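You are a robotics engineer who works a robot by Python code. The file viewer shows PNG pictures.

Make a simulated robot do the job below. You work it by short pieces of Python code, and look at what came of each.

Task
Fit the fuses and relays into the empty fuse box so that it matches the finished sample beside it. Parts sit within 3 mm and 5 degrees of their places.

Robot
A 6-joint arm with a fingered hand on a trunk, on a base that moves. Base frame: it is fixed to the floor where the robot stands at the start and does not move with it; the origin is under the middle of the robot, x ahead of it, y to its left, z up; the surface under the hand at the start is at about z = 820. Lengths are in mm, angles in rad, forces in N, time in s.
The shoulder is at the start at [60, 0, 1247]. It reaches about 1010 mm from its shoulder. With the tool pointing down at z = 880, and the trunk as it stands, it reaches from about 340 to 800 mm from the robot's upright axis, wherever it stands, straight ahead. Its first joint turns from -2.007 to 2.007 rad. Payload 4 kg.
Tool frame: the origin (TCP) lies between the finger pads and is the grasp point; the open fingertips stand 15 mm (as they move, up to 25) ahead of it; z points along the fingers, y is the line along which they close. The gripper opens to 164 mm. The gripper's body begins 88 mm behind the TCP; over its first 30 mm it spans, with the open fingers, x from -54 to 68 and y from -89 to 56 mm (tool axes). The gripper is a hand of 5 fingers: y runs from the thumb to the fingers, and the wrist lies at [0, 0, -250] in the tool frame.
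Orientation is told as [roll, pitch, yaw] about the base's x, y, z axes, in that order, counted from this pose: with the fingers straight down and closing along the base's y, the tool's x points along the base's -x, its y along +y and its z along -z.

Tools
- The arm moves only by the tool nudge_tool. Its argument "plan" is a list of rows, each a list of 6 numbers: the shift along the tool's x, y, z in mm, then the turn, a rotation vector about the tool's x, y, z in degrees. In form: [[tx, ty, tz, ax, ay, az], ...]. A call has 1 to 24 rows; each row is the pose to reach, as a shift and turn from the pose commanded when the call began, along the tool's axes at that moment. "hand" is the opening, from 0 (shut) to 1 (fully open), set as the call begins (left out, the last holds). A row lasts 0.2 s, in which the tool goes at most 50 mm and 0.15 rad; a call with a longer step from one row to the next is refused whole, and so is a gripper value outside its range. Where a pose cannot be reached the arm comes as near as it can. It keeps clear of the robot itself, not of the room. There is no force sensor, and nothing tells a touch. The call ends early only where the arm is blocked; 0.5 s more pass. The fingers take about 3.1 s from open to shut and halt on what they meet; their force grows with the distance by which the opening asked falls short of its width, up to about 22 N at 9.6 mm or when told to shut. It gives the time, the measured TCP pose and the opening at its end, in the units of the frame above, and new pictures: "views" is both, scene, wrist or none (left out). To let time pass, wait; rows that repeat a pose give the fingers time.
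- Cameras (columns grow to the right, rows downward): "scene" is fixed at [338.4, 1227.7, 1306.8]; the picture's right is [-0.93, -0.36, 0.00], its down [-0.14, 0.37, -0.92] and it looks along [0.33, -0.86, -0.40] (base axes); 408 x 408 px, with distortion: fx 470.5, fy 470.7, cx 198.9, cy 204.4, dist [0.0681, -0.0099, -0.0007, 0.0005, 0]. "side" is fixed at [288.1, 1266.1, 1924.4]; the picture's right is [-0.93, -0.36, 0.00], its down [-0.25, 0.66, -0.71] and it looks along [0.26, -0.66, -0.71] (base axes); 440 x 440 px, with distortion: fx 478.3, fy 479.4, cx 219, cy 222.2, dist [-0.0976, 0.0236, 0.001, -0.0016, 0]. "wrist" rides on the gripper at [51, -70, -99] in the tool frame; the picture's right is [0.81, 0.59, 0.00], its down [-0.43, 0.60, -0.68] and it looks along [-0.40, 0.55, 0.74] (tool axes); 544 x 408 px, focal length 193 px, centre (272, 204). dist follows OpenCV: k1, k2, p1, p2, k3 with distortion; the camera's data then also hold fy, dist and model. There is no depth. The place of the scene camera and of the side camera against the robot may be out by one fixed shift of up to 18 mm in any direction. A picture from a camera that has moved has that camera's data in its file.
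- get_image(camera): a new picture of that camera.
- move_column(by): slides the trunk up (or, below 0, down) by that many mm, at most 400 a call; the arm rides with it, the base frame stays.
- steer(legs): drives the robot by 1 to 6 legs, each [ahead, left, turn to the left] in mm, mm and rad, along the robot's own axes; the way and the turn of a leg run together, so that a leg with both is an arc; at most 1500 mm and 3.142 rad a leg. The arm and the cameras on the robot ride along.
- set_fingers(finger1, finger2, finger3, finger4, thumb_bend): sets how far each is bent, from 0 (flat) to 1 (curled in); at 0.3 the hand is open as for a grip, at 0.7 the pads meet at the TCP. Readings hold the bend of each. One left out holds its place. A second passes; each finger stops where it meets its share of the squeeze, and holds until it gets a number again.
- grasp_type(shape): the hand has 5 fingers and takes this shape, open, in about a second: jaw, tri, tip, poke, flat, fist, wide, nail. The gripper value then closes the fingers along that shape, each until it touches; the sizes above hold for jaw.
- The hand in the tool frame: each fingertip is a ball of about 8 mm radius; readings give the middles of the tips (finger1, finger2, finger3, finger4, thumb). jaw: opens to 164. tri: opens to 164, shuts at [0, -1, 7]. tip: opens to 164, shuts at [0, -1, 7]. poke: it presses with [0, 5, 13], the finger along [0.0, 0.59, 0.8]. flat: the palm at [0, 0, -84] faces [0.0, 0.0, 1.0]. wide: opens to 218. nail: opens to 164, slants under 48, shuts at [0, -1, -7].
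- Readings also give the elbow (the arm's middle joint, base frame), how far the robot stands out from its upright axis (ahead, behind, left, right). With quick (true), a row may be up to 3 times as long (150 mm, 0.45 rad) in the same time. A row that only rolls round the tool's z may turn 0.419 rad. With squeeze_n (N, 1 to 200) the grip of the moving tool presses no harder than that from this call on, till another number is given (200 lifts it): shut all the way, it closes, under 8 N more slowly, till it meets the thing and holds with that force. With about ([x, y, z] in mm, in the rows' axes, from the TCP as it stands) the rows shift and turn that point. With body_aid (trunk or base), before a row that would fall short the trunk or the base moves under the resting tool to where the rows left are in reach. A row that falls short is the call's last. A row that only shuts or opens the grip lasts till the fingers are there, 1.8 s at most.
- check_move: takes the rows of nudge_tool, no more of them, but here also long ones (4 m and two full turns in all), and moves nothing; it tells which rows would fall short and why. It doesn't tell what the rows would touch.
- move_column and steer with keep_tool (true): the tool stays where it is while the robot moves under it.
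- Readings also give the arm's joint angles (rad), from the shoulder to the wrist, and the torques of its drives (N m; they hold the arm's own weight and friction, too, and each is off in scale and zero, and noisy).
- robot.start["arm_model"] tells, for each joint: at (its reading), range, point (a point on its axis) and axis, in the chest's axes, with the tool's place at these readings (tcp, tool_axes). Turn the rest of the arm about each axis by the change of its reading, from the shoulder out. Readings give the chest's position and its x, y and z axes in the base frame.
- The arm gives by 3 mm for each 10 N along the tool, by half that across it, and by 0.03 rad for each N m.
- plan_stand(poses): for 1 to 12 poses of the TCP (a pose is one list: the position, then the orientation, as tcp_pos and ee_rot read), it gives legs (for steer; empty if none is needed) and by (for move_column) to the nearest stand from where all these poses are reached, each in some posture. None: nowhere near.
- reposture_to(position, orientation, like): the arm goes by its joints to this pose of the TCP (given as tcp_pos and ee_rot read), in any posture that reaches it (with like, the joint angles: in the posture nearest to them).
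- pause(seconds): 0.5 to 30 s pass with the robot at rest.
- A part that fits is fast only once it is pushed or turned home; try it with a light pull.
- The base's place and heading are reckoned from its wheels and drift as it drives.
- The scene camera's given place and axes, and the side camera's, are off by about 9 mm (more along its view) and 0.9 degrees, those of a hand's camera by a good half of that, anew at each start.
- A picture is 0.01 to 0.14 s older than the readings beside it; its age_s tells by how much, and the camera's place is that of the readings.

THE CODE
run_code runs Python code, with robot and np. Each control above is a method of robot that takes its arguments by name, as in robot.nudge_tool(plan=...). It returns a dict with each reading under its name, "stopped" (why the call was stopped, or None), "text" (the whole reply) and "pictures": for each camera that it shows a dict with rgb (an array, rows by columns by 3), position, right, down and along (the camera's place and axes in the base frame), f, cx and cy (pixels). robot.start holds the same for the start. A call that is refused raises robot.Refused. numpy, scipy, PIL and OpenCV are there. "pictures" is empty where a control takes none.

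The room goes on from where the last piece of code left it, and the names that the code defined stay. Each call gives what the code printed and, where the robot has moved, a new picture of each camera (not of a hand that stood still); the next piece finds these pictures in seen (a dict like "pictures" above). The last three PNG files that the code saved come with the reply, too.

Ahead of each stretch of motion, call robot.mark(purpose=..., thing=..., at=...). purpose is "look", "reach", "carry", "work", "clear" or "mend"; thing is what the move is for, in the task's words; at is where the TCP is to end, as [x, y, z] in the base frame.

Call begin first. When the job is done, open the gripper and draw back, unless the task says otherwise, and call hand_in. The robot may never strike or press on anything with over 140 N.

Request:
begin()

```text
The code runs in /workdir/runs/start0.
time: 0.0
tcp_pos: [494.9, -157.9, 1160.1]
ee_rot: [0.0, 0.002, 0.001]
gripper_width: 164.0
shape: jaw
bend: [0.3, 0.3, 0.3, 0.3, 0.3]
fingertips: [[84.8, -28.1, 7.4], [53.5, 72.2, 7.1], [-52.5, 72.8, 6.5], [-85.7, -28.5, 7.0], [0.1, -90.1, 6.9]]
joint angles: [0.351, 0.164, 0.0, 1.957, 0.0, 1.021, -1.922]
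joint torques: [0.34, -13.46, 0.38, -9.78, -0.11, 0.04, 0.01]
elbow: [149.8, -30.2, 1589.7]
trunk travel left (down, up): [-775.0, 215.0]
robot x, y, heading: [-1.2, -0.6, -0.001]
stands out: [591.0, 308.0, 308.0, 308.0]
chest position: [2.0, -0.6, 1246.7]
chest axes: [[1.0, 0.0, -0.001], [0.0, 1.0, -0.0004], [0.001, 0.0004, 1.0]]
at 0 s; pictures: scene, wrist, side
```

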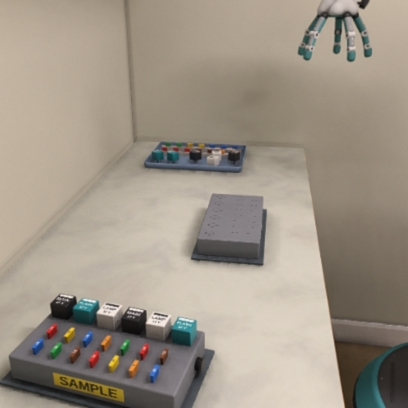

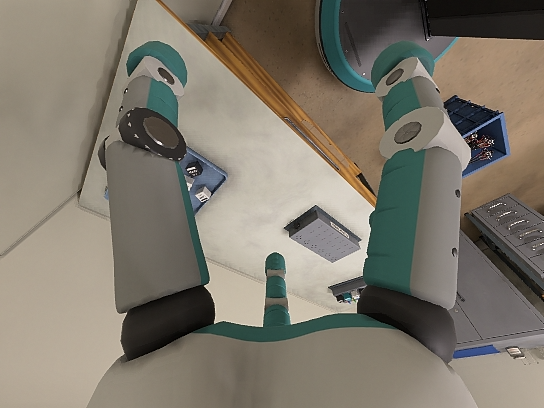

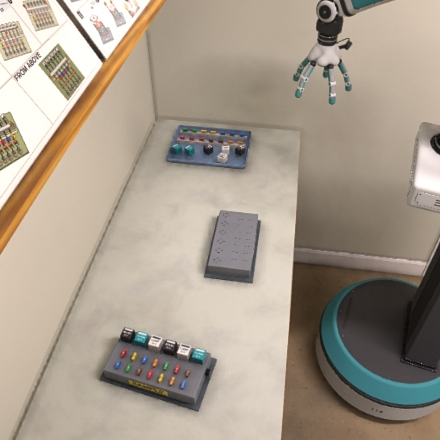

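```python
import numpy as np, cv2, json
from PIL import Image
print(robot.start.keys())
for k,v in robot.start.items():
    if k not in('pictures','text'): print(k,v)
P=robot.start['pictures']
for c,p in P.items():
    print(c,{k:(v if k!='rgb' else v.shape) for k,v in p.items()})
def crop(rgb,x0,y0,x1,y1,s,name):
    im=Image.fromarray(rgb[y0:y1,x0:x1]).resize(((x1-x0)*s,(y1-y0)*s),Image.BICUBIC); im.save(name)
crop(P['scene']['rgb'],0,270,230,408,5,'a.png')
crop(P['scene']['rgb'],130,125,290,275,7,'b.png')
crop(P['side']['rgb'],80,100,300,420,4,'c.png')
```

```text
dict_keys(['stopped', 'text', 'time', 'tcp_pos', 'ee_rot', 'gripper_width', 'shape', 'bend', 'fingertips', 'joint angles', 'joint torques', 'elbow', 'trunk travel left (down, up)', 'robot x, y, heading', 'stands out', 'chest position', 'chest axes', 'pictures', 'arm_model'])
stopped None
time 0.0
tcp_pos [494.9, -157.9, 1160.1]
ee_rot [0.0, 0.002, 0.001]
gripper_width 164.0
shape jaw
bend [0.3, 0.3, 0.3, 0.3, 0.3]
fingertips [[84.8, -28.1, 7.4], [53.5, 72.2, 7.1], [-52.5, 72.8, 6.5], [-85.7, -28.5, 7.0], [0.1, -90.1, 6.9]]
joint angles [0.351, 0.164, 0.0, 1.957, 0.0, 1.021, -1.922]
joint torques [0.34, -13.46, 0.38, -9.78, -0.11, 0.04, 0.01]
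elbow [149.8, -30.2, 1589.7]
trunk travel left (down, up) [-775.0, 215.0]
robot x, y, heading [-1.2, -0.6, -0.001]
stands out [591.0, 308.0, 308.0, 308.0]
chest position [2.0, -0.6, 1246.7]
chest axes [[1.0, 0.0, -0.001], [0.0, 1.0, -0.0004], [0.001, 0.0004, 1.0]]
arm_model {'at': [0.35029, 0.16424, 0.0, 1.95564, -0.00017, 1.02154, -1.92108], 'range': [[-1.95477, 1.95477], [-0.31416, 2.70526], [0.0, 0.0], [0.03491, 2.56563], [-2.86234, 2.86234], [-1.41372, 1.41372], [-3.00197, 3.00197]], 'point': [[58.8, -0.4, -99.6], [58.7, -0.4, 0.4], [74.9, -6.4, 104.8], [148.7, -33.6, 342.1], [271.4, -78.4, 307.9], [491.8, -158.8, 164.6], [491.9, -158.8, 94.6]], 'axis': [[0.001, 0.0004, -1.0], [0.3432, 0.9393, 0.0007], [0.0, 0.0, 0.0], [0.3432, 0.9393, 0.0007], [0.8017, -0.2926, -0.5213], [0.3431, 0.9393, 0.0006], [0.001, 0.0002, -1.0]], 'slides': [False, False, False, False, False, False, False], 'tcp': [492.0, -158.8, -85.4], 'tool_axes': [[-1.0, 0.0001, -0.001], [0.0001, 1.0, 0.0002], [0.001, 0.0002, -1.0]]}
scene {'position': array([ 338.4, 1227.7, 1306.8]), 'right': array([-0.9345, -0.3559,  0.    ]), 'down': array([-0.1419,  0.3725, -0.9171]), 'along': array([ 0.3264, -0.8571, -0.3986]), 'f': 470.5, 'cx': 198.9, 'cy': 204.4, 'fy': 470.7, 'dist': array([ 0.0681, -0.0099, -0.0007,  0.0005,  0.    ]), 'model': 'radial', 'age_s': 0.075, 'rgb': (408, 408, 3)}
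wrist {'position': array([ 443.3, -227.6, 1259.5]), 'right': array([-8.090e-01,  5.878e-01,  8.000e-04]), 'down': array([0.4338, 0.596 , 0.6758]), 'along': array([ 0.3968,  0.5471, -0.7371]), 'f': 193.3, 'cx': 272.0, 'cy': 204.0, 'age_s': 0.041, 'rgb': (408, 544, 3)}
side {'position': array([ 288.1, 1266.1, 1924.4]), 'right': array([-0.9327, -0.3606,  0.    ]), 'down': array([-0.2543,  0.6577, -0.7091]), 'along': array([ 0.2557, -0.6614, -0.7051]), 'f': 478.3, 'cx': 219.0, 'cy': 222.2, 'fy': 479.4, 'dist': array([-0.0976,  0.0236,  0.001 , -0.0016,  0.    ]), 'model': 'radial', 'age_s': 0.099, 'rgb': (440, 440, 3)}
at 0 s; pictures: a.png, b.png, c.png
```

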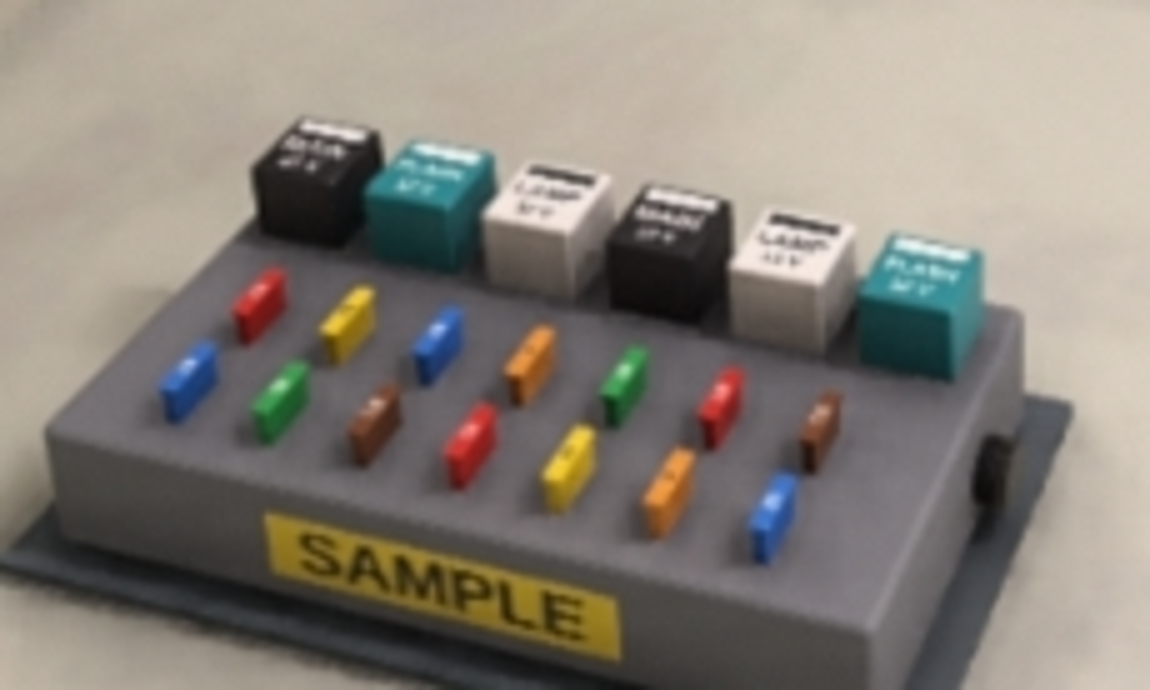

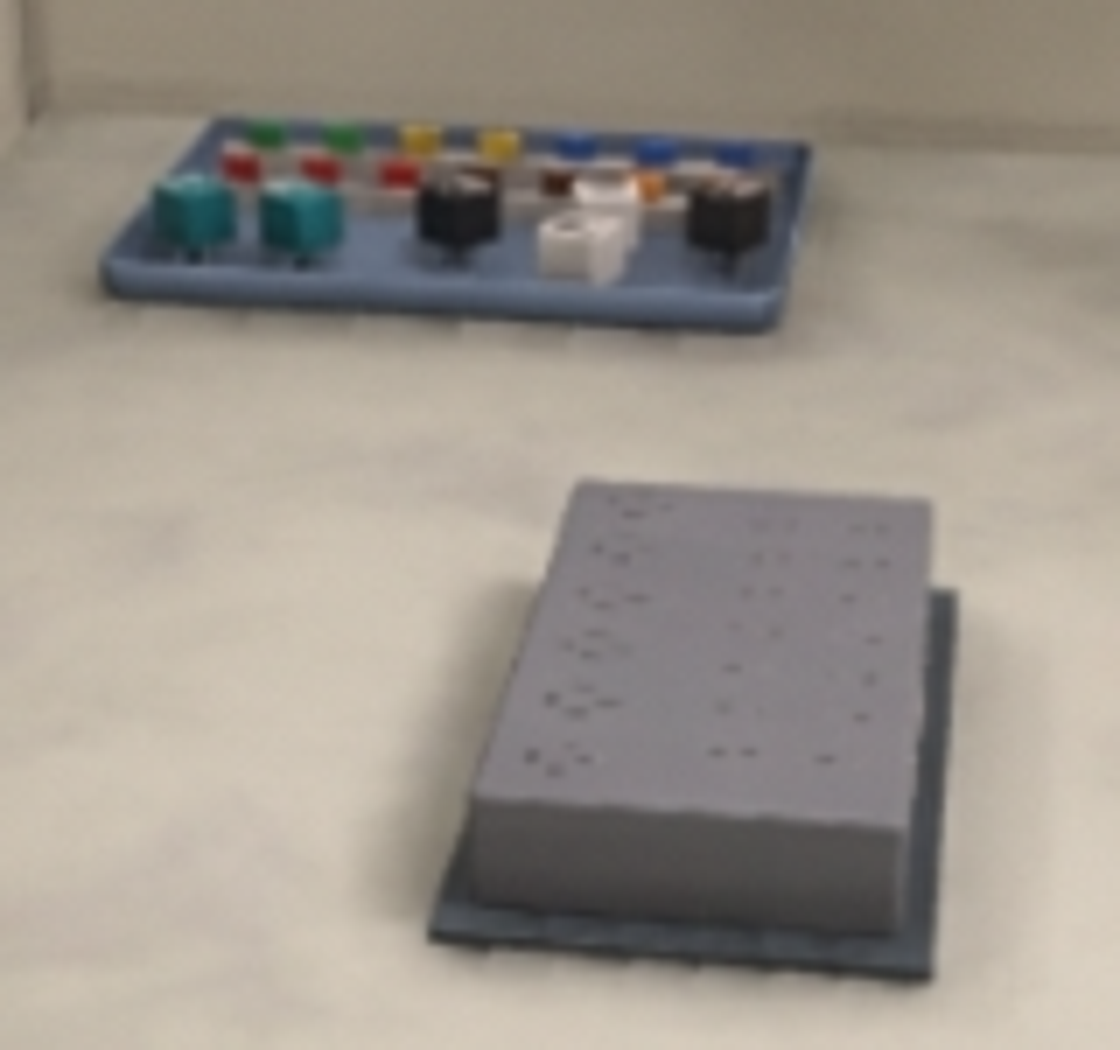

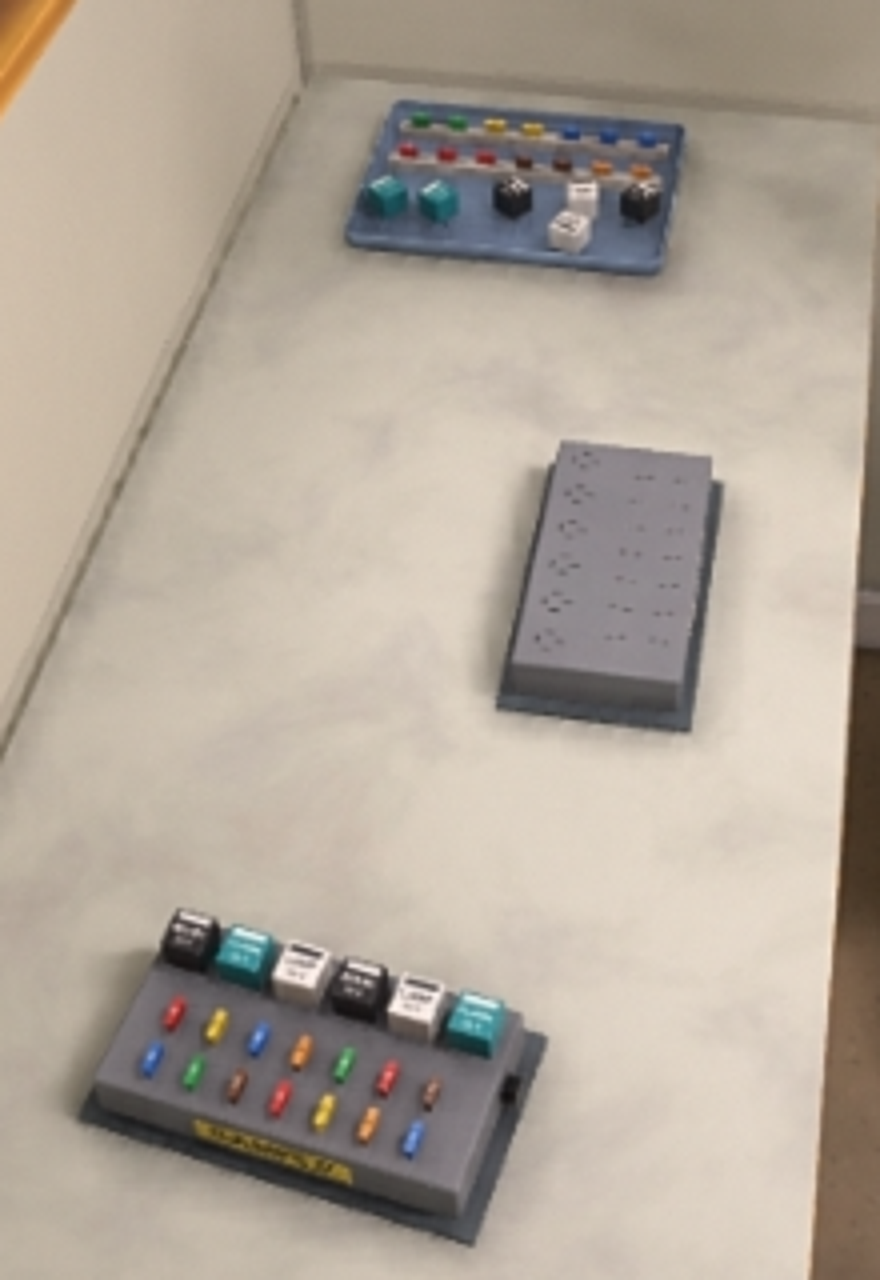

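```python
crop(P['side']['rgb'],0,0,180,240,6,'a.png')
crop(P['wrist']['rgb'],160,120,380,320,6,'b.png')
crop(P['side']['rgb'],160,115,260,175,12,'c.png')
```

```text
at 0 s; pictures: a.png, b.png, c.png
```

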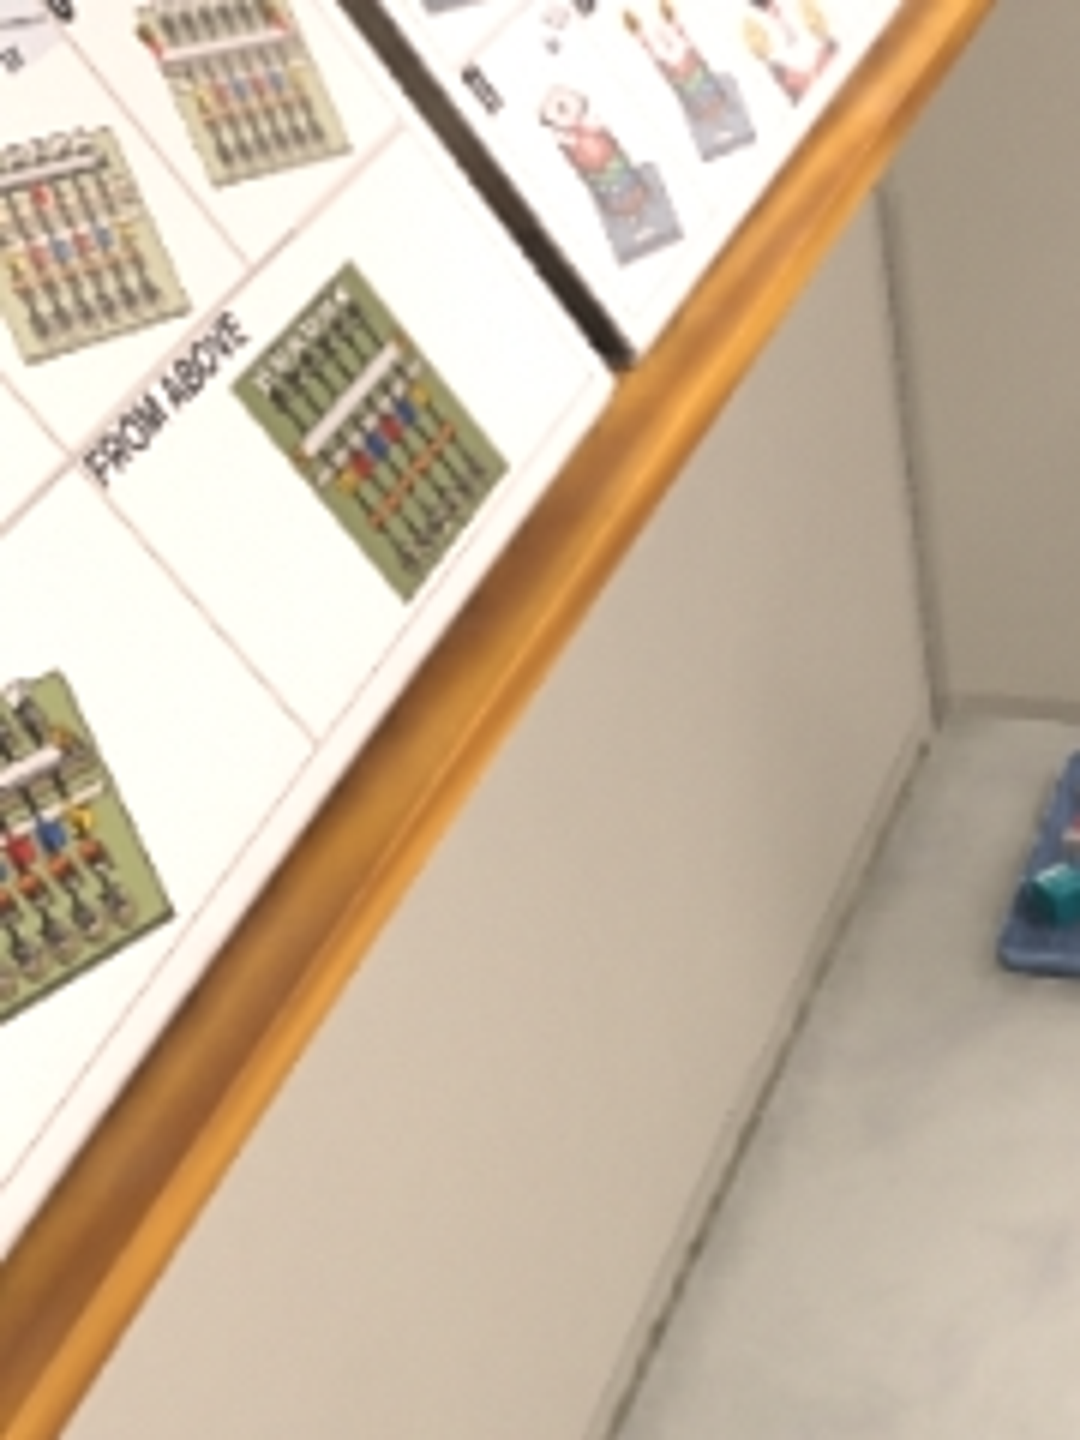

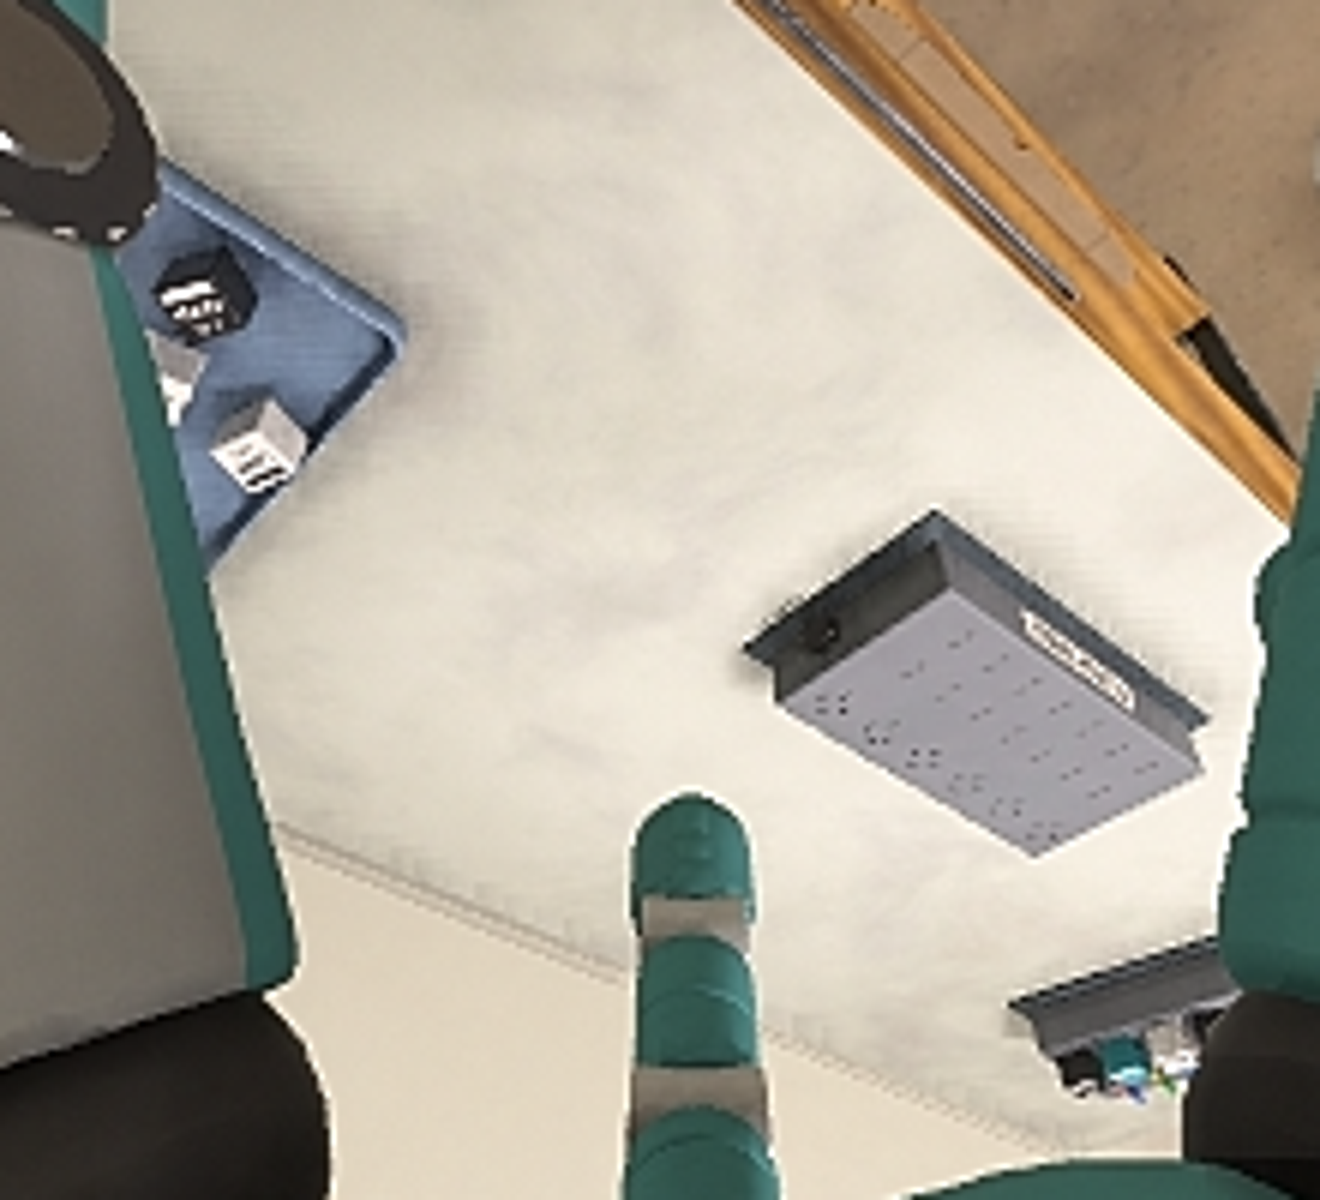

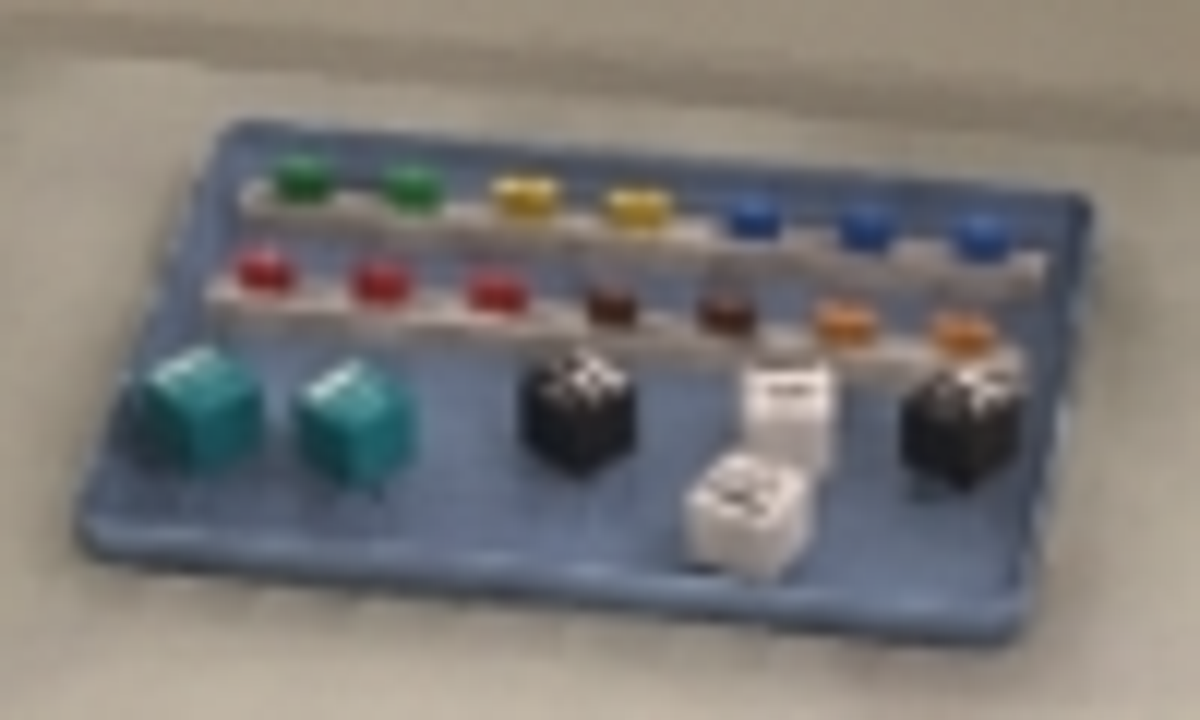

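```python
from scipy.spatial.transform import Rotation as Rot
from scipy.optimize import least_squares
def camR(p): 
    M=np.array([p['right'],p['down'],p['along']],float)
    u,s,vt=np.linalg.svd(M); return u@vt
def camK(p): return np.array([[p['f'],0,p['cx']],[0,p.get('fy',p['f']),p['cy']],[0,0,1.]])
def ray(p,uv):
    d=np.array(p.get('dist',np.zeros(5)),float)
    n=cv2.undistortPoints(np.array(uv,float).reshape(-1,1,2),camK(p),d).reshape(-1,2)
    v=np.c_[n,np.ones(len(n))]@camR(p)
    return v/np.linalg.norm(v,axis=1)[:,None]
def proj(p,X):
    X=np.array(X,float).reshape(-1,3)
    Xc=(X-np.array(p['position']))@camR(p).T
    d=np.array(p.get('dist',np.zeros(5)),float)
    return cv2.projectPoints(Xc,np.zeros(3),np.zeros(3),camK(p),d)[0].reshape(-1,2)
def onz(p,uv,z):
    v=ray(p,uv); o=np.array(p['position'],float)
    return o+v*((z-o[2])/v[:,2])[:,None]
def tri(obs):
    A=np.zeros((3,3));b=np.zeros(3)
    for p,uv in obs:
        v=ray(p,uv)[0];M=np.eye(3)-np.outer(v,v);A+=M;b+=M@np.array(p['position'])
    X=np.linalg.solve(A,b)
    return X,[np.round(proj(p,X)[0]-uv,1) for p,uv in obs]
np.set_printoptions(precision=2,suppress=True,linewidth=160)
sc,sd,wr=P['scene'],P['side'],P['wrist']
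def c2(x0,y0,s,u,v): return (x0+(u+.5)/s-.5,y0+(v+.5)/s-.5)
# box top corners
S=[c2(130,125,7,*q) for q in [(578,480),(932,500),(905,826),(474,796)]]
D=[c2(80,100,4,*q) for q in [(561,441),(712,457),(682,681),(513,663)]]
W=[c2(160,120,6,*q) for q in [(777,705),(953,588),(1204,771),(1035,857)]]
for s,d,w in zip(S,D,W):
    print(tri([(sc,s),(sd,d),(wr,w)]), tri([(sc,s),(sd,d)])[0])
print('tray')
print(onz(sd,[c2(160,115,12,*q) for q in [(235,120),(1095,195),(1025,620),(78,520)]],830))
print(onz(sc,[c2(130,125,7,*q) for q in [(215,118),(812,143),(778,300),(103,268)]],830))
print('fuses',onz(sd,[c2(160,115,12,*q) for q in [(303,170),(413,180),(527,188),(638,198),(752,208),(866,218),(982,228),(266,262),(381,272),(496,284),(612,295),(728,306),(846,317),(965,328)]],845))
print('relays',onz(sd,[c2(160,115,12,*q) for q in [(200,375),(355,388),(580,372),(790,385),(750,490),(962,385)]],860))
print('sample',onz(sd,[c2(80,100,4,*q) for q in [(95,1083),(460,1192),(522,1015)]],860))
```

```text
(array([691.67, 214.96, 867.64]), [array([-0.9,  1.3]), array([-0.1, -1.5]), array([ 1. , -0.3])]) [684.01 232.34 878.75]
(array([572.01, 188.65, 867.28]), [array([-1.3,  1.3]), array([-0. , -1.4]), array([ 1.3, -0.4])]) [566.   206.37 878.65]
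(array([523.34, 416.54, 864.73]), [array([-1.4,  0.8]), array([-0.8, -1.2]), array([ 1.5, -0.6])]) [518.38 425.84 872.06]
(array([642.46, 444.24, 865.44]), [array([-1. ,  0.8]), array([-0.7, -1.4]), array([ 1.2, -0.6])]) [635.93 454.96 873.76]
tray
[[1042.22 -230.81  830.  ]
 [ 753.49 -293.99  830.  ]
 [ 701.    -67.32  830.  ]
 [ 994.36   -8.17  830.  ]]
[[1066.9  -287.68  830.  ]
 [ 762.4  -354.03  830.  ]
 [ 709.99 -112.07  830.  ]
 [1009.4   -45.55  830.  ]]
fuses [[ 998.15 -191.08  845.  ]
 [ 961.53 -198.78  845.  ]
 [ 924.31 -208.04  845.  ]
 [ 887.76 -215.87  845.  ]
 [ 850.46 -224.07  845.  ]
 [ 813.33 -232.28  845.  ]
 [ 775.76 -240.75  845.  ]
 [ 987.6  -137.96  845.  ]
 [ 950.22 -146.2   845.  ]
 [ 912.61 -153.41  845.  ]
 [ 875.13 -161.25  845.  ]
 [ 837.85 -169.1   845.  ]
 [ 800.15 -177.19  845.  ]
 [ 762.33 -185.41  845.  ]]
relays [[ 971.75  -54.68  860.  ]
 [ 923.42  -65.79  860.  ]
 [ 860.8   -99.    860.  ]
 [ 796.79 -116.38  860.  ]
 [ 789.1   -60.95  860.  ]
 [ 746.5  -135.96  860.  ]]
sample [[752.34 844.56 860.  ]
 [518.47 826.9  860.  ]
 [528.06 706.26 860.  ]]
at 0 s; pictures: none, as the robot has not moved
```

```python
print('front edge side',onz(sd,[(300,130),(295,250),(283,438)],820))
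print('front edge scene',onz(sc,[(305,148),(320,270),(341,406)],820))
print('back edge side',onz(sd,[(156,120),(80,290),(15,438)],820))
print('wrist edge',onz(wr,[c2(160,120,6,740,0),c2(160,120,6,1290,540),(155,2)],820))
crop(wr['rgb'],120,0,544,260,3,'a.png')
crop(sd['rgb'],260,0,440,440,3,'b.png')
print(onz(sd,[(316,345),(370,278),(380,420)],250))
```

```text
front edge side [[ 571.67 -388.33  820.  ]
 [ 424.52  258.92  820.  ]
 [ 299.97  828.32  820.  ]]
front edge scene [[ 563.23 -423.76  820.  ]
 [ 401.01  397.6   820.  ]
 [ 331.73  727.99  820.  ]]
back edge side [[1154.43 -241.27  820.  ]
 [ 963.12  633.32  820.  ]
 [ 873.21 1056.64  820.  ]]
wrist edge [[ 512.13  -91.35  820.  ]
 [ 431.02  309.4   820.  ]
 [ 575.16 -358.96  820.  ]]
[[ 285.41  201.13  250.  ]
 [ 134.43 -218.73  250.  ]
 [  -3.86  421.05  250.  ]]
at 0 s; pictures: a.png, b.png
```

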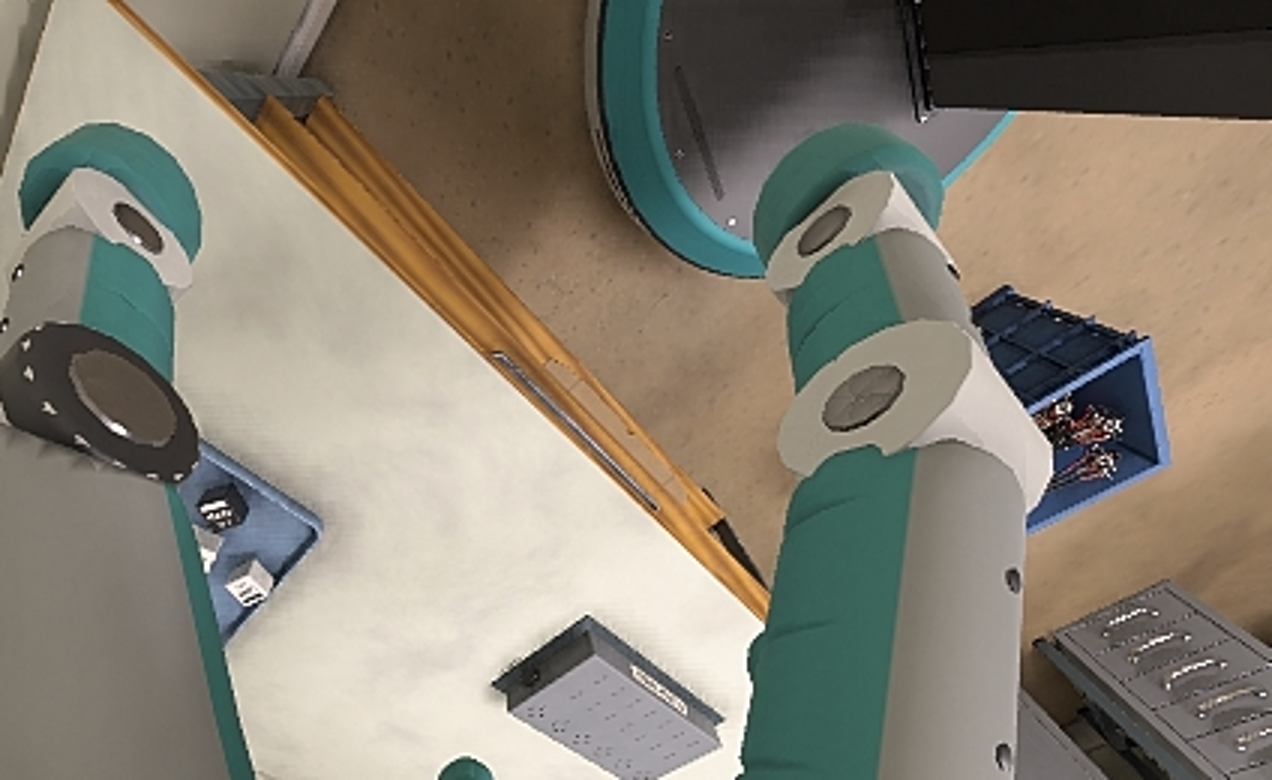

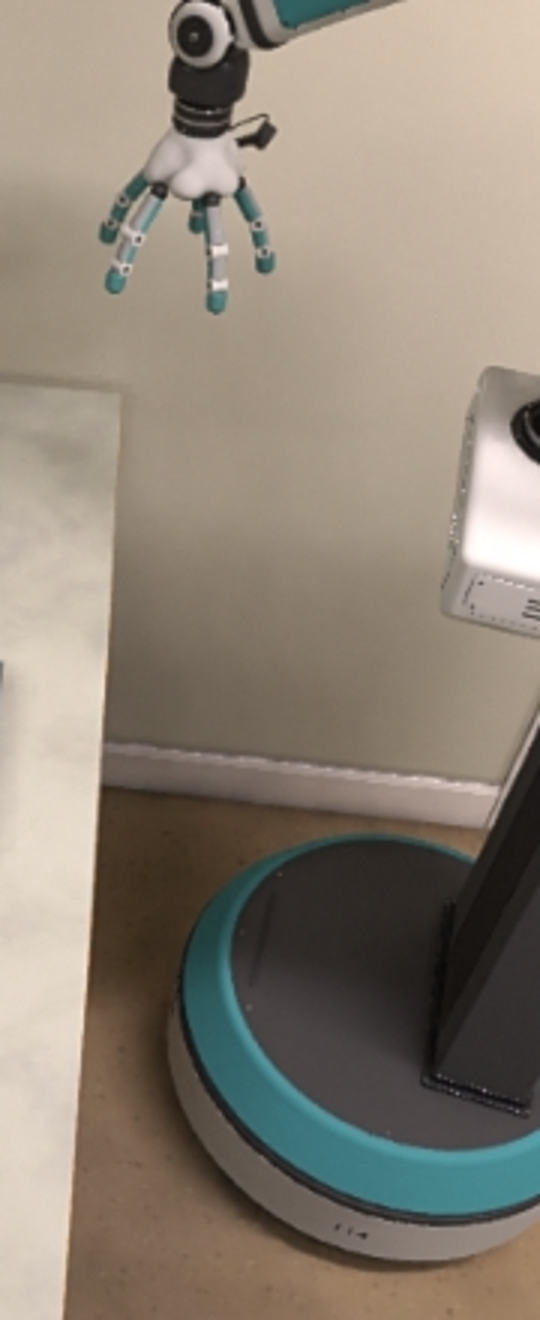

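```python
crop(wr['rgb'],170,0,270,70,10,'a.png')
crop(wr['rgb'],300,130,400,230,10,'b.png')
crop(sd['rgb'],280,0,380,120,8,'c.png')
th=np.radians(12.6); U=np.array([np.cos(th),np.sin(th),0]); V=np.array([-np.sin(th),np.cos(th),0])
def uv_(X): X=np.array(X).reshape(-1,3); return np.c_[X@U,X@V,X[:,2]]
for z in (0,100,200,300):
    print(z,uv_(onz(wr,[c2(120,0,3,330,97),c2(120,0,3,720,520)],z)))
print(uv_(onz(wr,[c2(160,120,6,740,0),c2(160,120,6,1290,540),(157,0)],820)))
print('base',onz(wr,[c2(120,0,3,587,80),c2(120,0,3,630,215),c2(120,0,3,740,277)],200))
```

```text
0 [[ 532.61 -460.23    0.  ]
 [ 558.7   738.5     0.  ]]
100 [[ 520.73 -449.    100.  ]
 [ 544.75  654.56  100.  ]]
200 [[ 508.85 -437.78  200.  ]
 [ 530.79  570.61  200.  ]]
300 [[ 496.97 -426.55  300.  ]
 [ 516.84  486.66  300.  ]]
[[ 479.87 -200.87  820.  ]
 [ 488.14  207.93  820.  ]
 [ 478.71 -474.2   820.  ]]
base [[ 300.34 -125.35  200.  ]
 [ 317.76   48.95  200.  ]
 [ 209.15  231.24  200.  ]]
at 0 s; pictures: a.png, b.png, c.png
```

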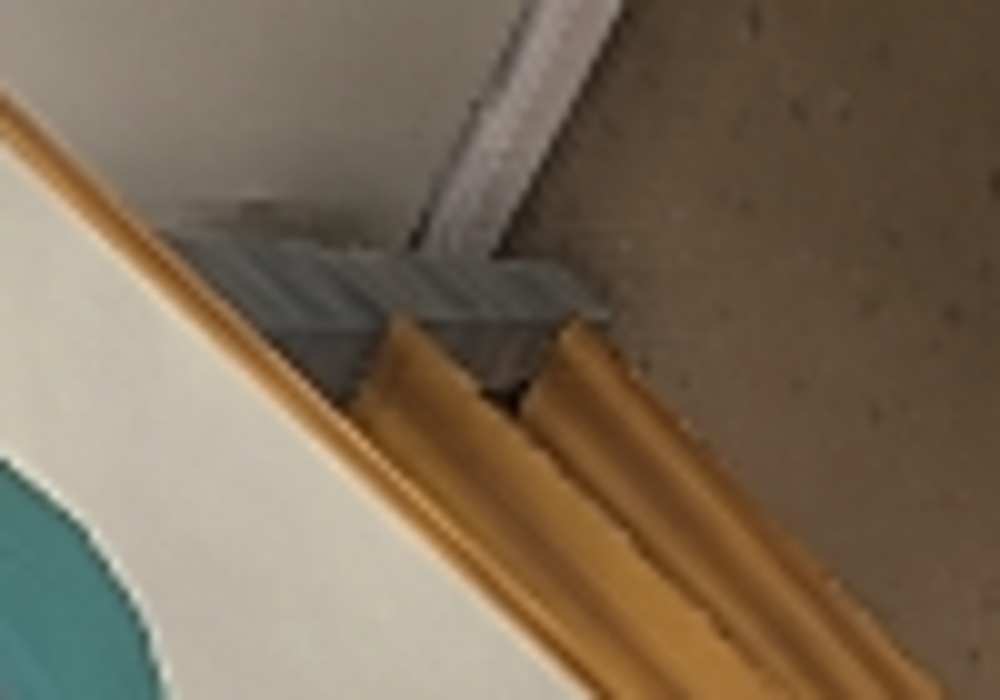

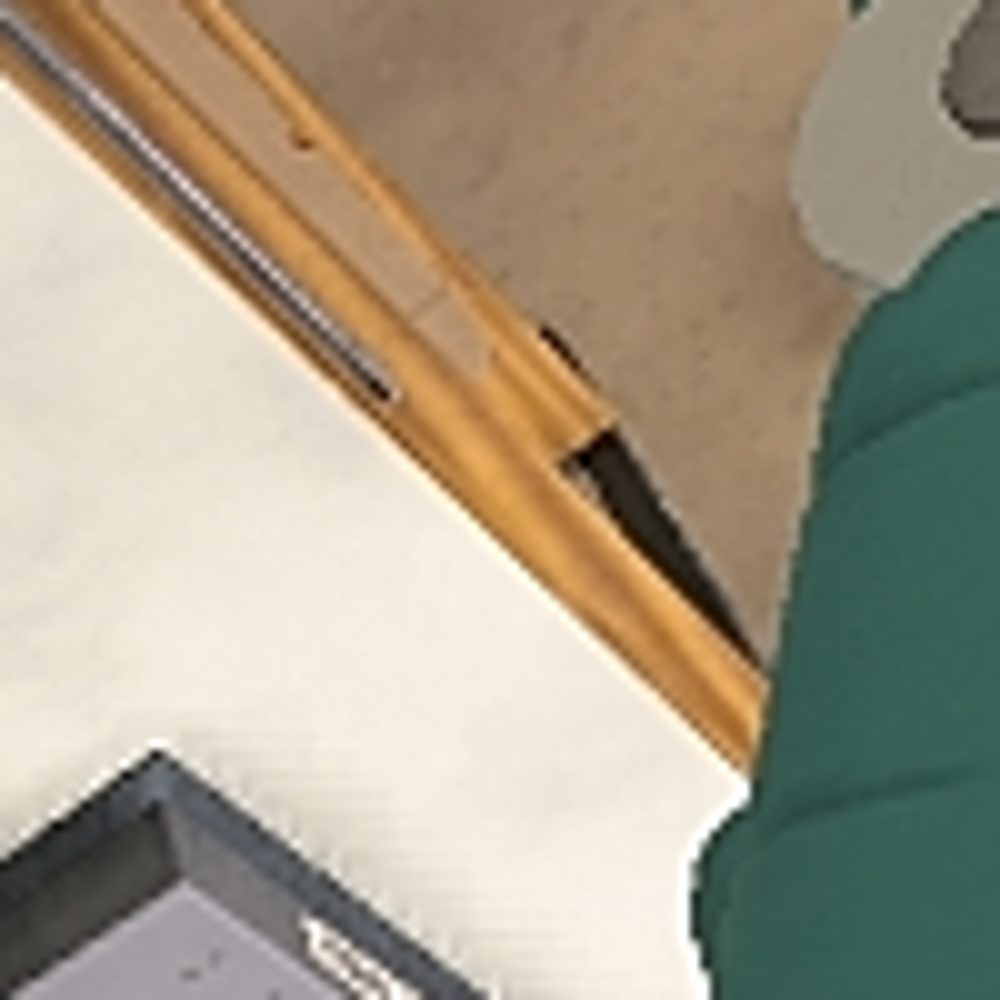

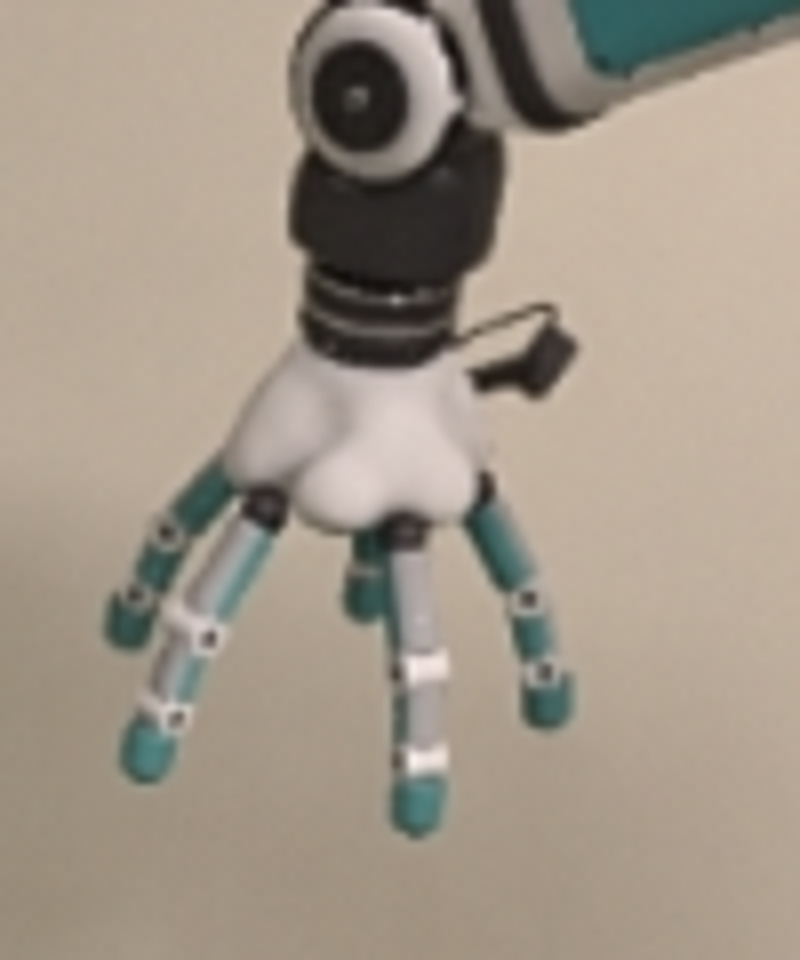

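```python
R0=np.diag([-1.,1,-1])
def Rtool(rpy): return Rot.from_euler('xyz',rpy).as_matrix()@R0
st=robot.start
Rt=Rtool(st['ee_rot']); tips=np.array(st['fingertips'])@Rt.T+np.array(st['tcp_pos'])
print(tips); print(proj(sd,tips)); print(proj(sc,tips)); print(proj(wr,tips))
crop(sc['rgb'],285,0,385,80,10,'a.png')
crop(sd['rgb'],195,200,275,290,12,'b.png')
print('cam in tool',Rt.T@(wr['position']-np.array(st['tcp_pos'])),camR(wr)@Rt)
```

```text
[[ 410.11 -186.08 1152.87]
 [ 441.31  -85.75 1153.11]
 [ 547.31  -85.05 1153.5 ]
 [ 580.61 -186.31 1152.93]
 [ 494.88 -248.   1153.2 ]]
[[344.52  87.39]
 [329.06 100.14]
 [296.18  93.57]
 [293.96  77.6 ]
 [322.97  74.11]]
[[359.51  58.63]
 [343.88  62.61]
 [301.95  61.11]
 [296.22  56.73]
 [330.01  55.21]]
[[384.21  68.66]
 [377.72 218.66]
 [271.57 261.22]
 [164.05 219.08]
 [153.35  68.11]]
cam in tool [ 51.87 -69.65 -99.3 ] [[ 0.81  0.59  0.  ]
 [-0.43  0.6  -0.68]
 [-0.4   0.55  0.74]]
at 0 s; pictures: a.png, b.png
```

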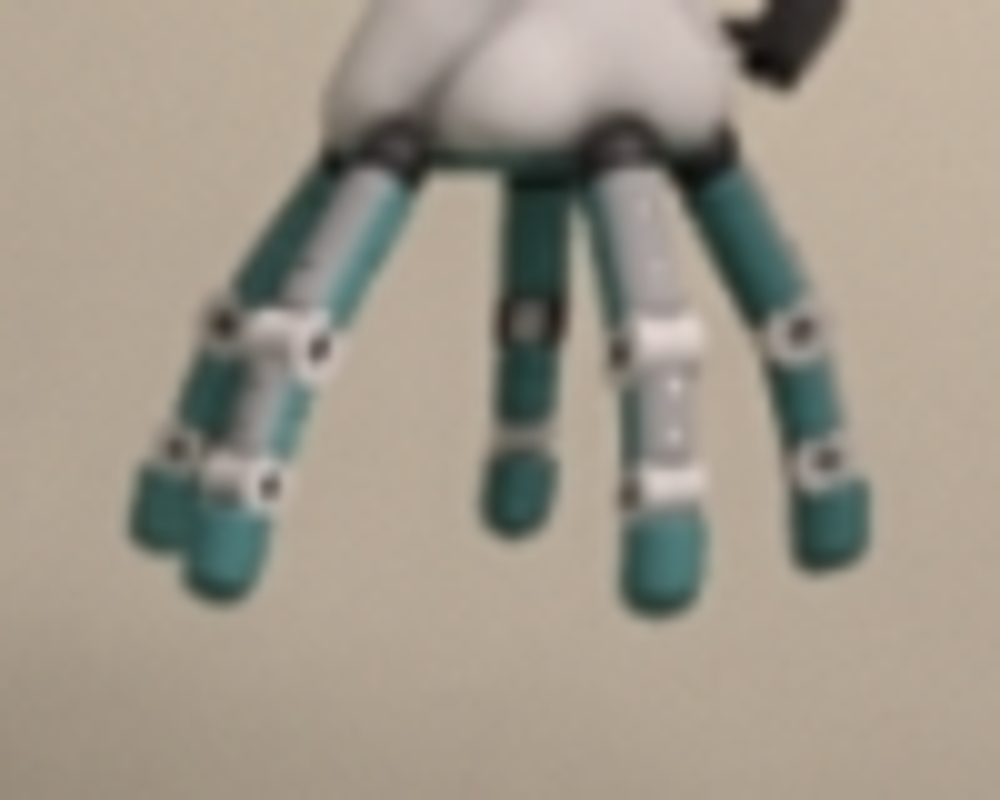

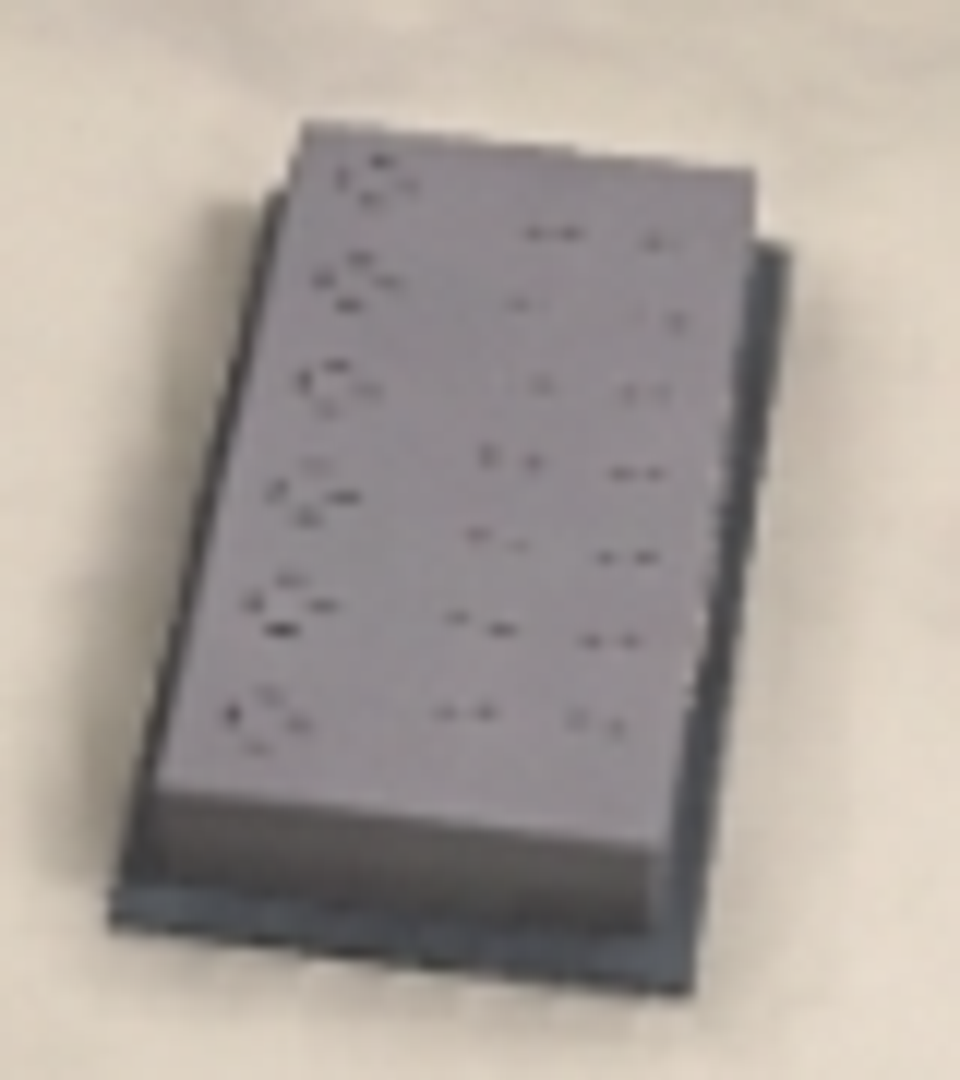

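```python
def adj(p,d):
    q=dict(p); M=camR(p)@Rot.from_rotvec(d[3:6]).as_matrix().T
    q['position']=np.array(p['position'])+d[:3]; q['right'],q['down'],q['along']=M; return q
tip_sd=[c2(280,0,8,*q) for q in [(548,708),(416,812),(146,758),(128,626),(367,600)]]
tip_sc=[c2(285,0,10,*q) for q in [(828,543),(660,585),(222,570),(162,520),(515,507)]]
tip_wr={0:(403,70.5),2:(275.3,262),4:(156.5,69.5)}
D=[c2(195,200,12,*q) for q in [(304,121),(756,172),(665,843),(156,785)]]
pts=[]
for s,d,w in zip(S,D,W): pts.append(dict(sc=s,sd=d,wr=w))
# plate corners (z~826)
pts.append(dict(sc=c2(130,125,7,958,590),sd=c2(195,200,12,793,243),wr=c2(160,120,6,935,511),z=825))
pts.append(dict(sc=c2(130,125,7,932,972),sd=c2(195,200,12,694,988),wr=c2(160,120,6,1211,718),z=825))
pts.append(dict(sc=c2(130,125,7,428,932),sd=c2(195,200,12,108,918),z=825))
# relays tops
pts.append(dict(sc=c2(130,125,7,732,184),sd=c2(160,115,12,962,385),wr=c2(160,120,6,195,308)))
pts.append(dict(sc=c2(130,125,7,582,222),sd=c2(160,115,12,750,490),wr=c2(160,120,6,252,460)))
pts.append(dict(sc=c2(130,125,7,195,181),sd=c2(160,115,12,200,375)))
pts.append(dict(sc=c2(130,125,7,265,125),sd=c2(160,115,12,303,167)))
pts.append(dict(sc=c2(130,125,7,737,148),sd=c2(160,115,12,982,225)))
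pts.append(dict(sc=c2(0,270,5,48,430),sd=c2(80,100,4,95,1083)))
pts.append(dict(sc=c2(0,270,5,873,632),sd=c2(80,100,4,460,1192)))
pts.append(dict(sc=c2(0,270,5,1022,315),sd=c2(80,100,4,522,1015)))
cams0=dict(sc=sc,sd=sd,wr=wr)
X0=np.array([tri([(cams0[k],q[k]) for k in cams0 if k in q])[0] for q in pts])
def res(x):
    C={k:adj(cams0[k],x[6*i:6*i+6]) for i,k in enumerate(cams0)}
    X=x[18:].reshape(-1,3); r=[]
    for q,Xi in zip(pts,X):
        for k in C:
            if k in q: r+=list((proj(C[k],Xi)[0]-q[k])/0.5)
        if 'z' in q: r.append((Xi[2]-q['z'])/2)
    r+=list((proj(C['sd'],tips)-tip_sd).ravel()/0.6)+list((proj(C['sc'],tips)-tip_sc).ravel()/0.6)
    for i,u in tip_wr.items(): r+=list((proj(C['wr'],tips[i])[0]-u)/3)
    r+=list(x[0:3]/12)+list(x[3:6]/0.012)+list(x[6:9]/12)+list(x[9:12]/0.012)+list(x[12:15]/4)+list(x[15:18]/0.007)
    r+=[(X[i,2]-X[0,2])/0.5 for i in (1,2,3,12,13,14)]
    return np.array(r)
s=least_squares(res,np.r_[np.zeros(18),X0.ravel()],x_scale=np.r_[np.tile([1,1,1,.001,.001,.001],3),np.ones(X0.size)])
print(s.cost,len(s.fun)); print(s.x[:18].reshape(3,6)*[1,1,1,57.3,57.3,57.3]); XB=s.x[18:].reshape(-1,3); print(np.c_[XB,uv_(XB)])
dsc,dsd,dwr=s.x[:18].reshape(3,6)
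sc2,sd2,wr2=adj(sc,dsc),adj(sd,dsd),adj(wr,dwr)
print('front edge',uv_(onz(sd2,[(300,130),(295,250),(283,438)],820)),uv_(onz(wr2,[c2(160,120,6,740,0),c2(160,120,6,1290,540),(157,0)],820)))
print('back edge',uv_(onz(sd2,[(156,120),(80,290),(15,438)],820)))
print('skirt',uv_(onz(sd2,[c2(260,0,3,105,788),c2(260,0,3,480,828)],0)),uv_(onz(wr2,[c2(170,0,10,500,255),c2(170,0,10,625,0)],0)))
print('leg foot',uv_(onz(wr2,[c2(170,0,10,615,318),c2(170,0,10,565,262)],0)))
for z in (100,150,200): print('shelf',uv_(onz(wr2,[c2(170,0,10,578,318),c2(300,130,10,615,425)],z)))
```

```text
15.986595398878059 129
[[  6.18 -21.93  -0.48   0.57   0.31   0.46]
 [ 10.51 -13.19  -4.5    0.07   0.07  -0.01]
 [  3.95  -2.5   -4.76   0.05  -0.05   0.3 ]]
[[ 696.96  211.99  864.09  726.42   54.85  864.09]
 [ 578.18  185.36  864.12  604.69   54.77  864.12]
 [ 528.59  411.38  863.93  605.6   286.16  863.93]
 [ 646.75  439.2   864.08  726.98  287.54  864.08]
 [ 571.27  169.35  825.31  594.45   40.66  825.31]
 [ 515.94  421.22  825.05  595.4   298.53  825.05]
 [ 655.51  451.82  824.57  738.29  297.94  824.57]
 [ 750.22 -135.16  862.22  702.67 -295.56  862.22]
 [ 796.03  -67.65  859.09  762.11 -239.67  859.09]
 [ 976.28  -59.16  859.49  939.86 -270.71  859.49]
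 [1004.77 -196.39  843.96  937.73 -410.85  843.96]
 [ 782.78 -248.37  842.63  709.75 -413.14  842.63]
 [ 757.95  835.25  864.2   921.9   649.79  864.2 ]
 [ 526.19  819.35  864.06  692.25  684.83  864.06]
 [ 533.97  699.35  864.05  673.67  566.02  864.05]]
front edge [[ 479.69 -507.14  820.  ]
 [ 477.37  151.76  820.  ]
 [ 480.08  731.25  820.  ]] [[ 482.04 -204.64  820.  ]
 [ 488.16  200.23  820.  ]
 [ 482.26 -475.06  820.  ]]
back edge [[1076.6  -490.17  820.  ]
 [1081.42  398.37  820.  ]
 [1086.37  828.57  820.  ]]
skirt [[ 410.68 -510.69    0.  ]
 [-243.3  -513.8     0.  ]] [[ 548.62 -511.15    0.  ]
 [ 438.78 -513.61    0.  ]]
leg foot [[ 531.04 -457.76    0.  ]
 [ 530.12 -486.7     0.  ]]
shelf [[ 530.47 -459.26  100.  ]
 [ 532.91  649.62  100.  ]]
shelf [[ 524.22 -453.32  150.  ]
 [ 526.57  607.55  150.  ]]
shelf [[ 517.98 -447.39  200.  ]
 [ 520.22  565.47  200.  ]]
at 0 s; pictures: none, as the robot has not moved
```

```python
goal=185*U-160*V; turn=0.22
d=goal[:2]-np.array(st['robot x, y, heading'][:2])
a=-turn/2; leg=np.array([[np.cos(a),-np.sin(a)],[np.sin(a),np.cos(a)]])@d/np.sinc(turn/2/np.pi)
end=Rot.from_euler('z',turn).apply([496,-157,1160])+goal
print(leg,end,uv_(end))
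robot.mark(purpose="reach",thing="relays in the tray",at=[float(x) for x in end])
r=robot.steer(legs=[[float(leg[0]),float(leg[1]),turn]])
print(r['text'])
```

```text
[ 203.1  -138.56] [ 733.75 -160.76 1160.  ] [[ 681.01 -316.96 1160.  ]]
time: 2.3
tcp_pos: [735.5, -160.1, 1160.4]
ee_rot: [0.001, 0.002, 0.22]
gripper_width: 164.0
shape: jaw
bend: [0.3, 0.3, 0.3, 0.3, 0.3]
fingertips: [[84.8, -28.1, 7.4], [53.5, 72.2, 7.1], [-52.5, 72.8, 6.5], [-85.7, -28.5, 7.0], [0.1, -90.1, 6.9]]
joint angles: [0.349, 0.166, 0.0, 1.955, -0.002, 1.023, -1.92]
joint torques: [0.64, -13.73, 0.24, -9.47, -0.09, 0.09, -0.06]
elbow: [374.0, -116.1, 1590.6]
trunk travel left (down, up): [-775.0, 215.0]
robot x, y, heading: [216.7, -113.4, 0.224]
stands out: [592.0, 342.0, 308.0, 313.0]
chest position: [219.4, -113.6, 1246.1]
chest axes: [[0.9761, 0.2175, -0.0013], [-0.2175, 0.9761, -0.0002], [0.0012, 0.0005, 1.0]]
at 2 s; pictures: scene, wrist, side
```

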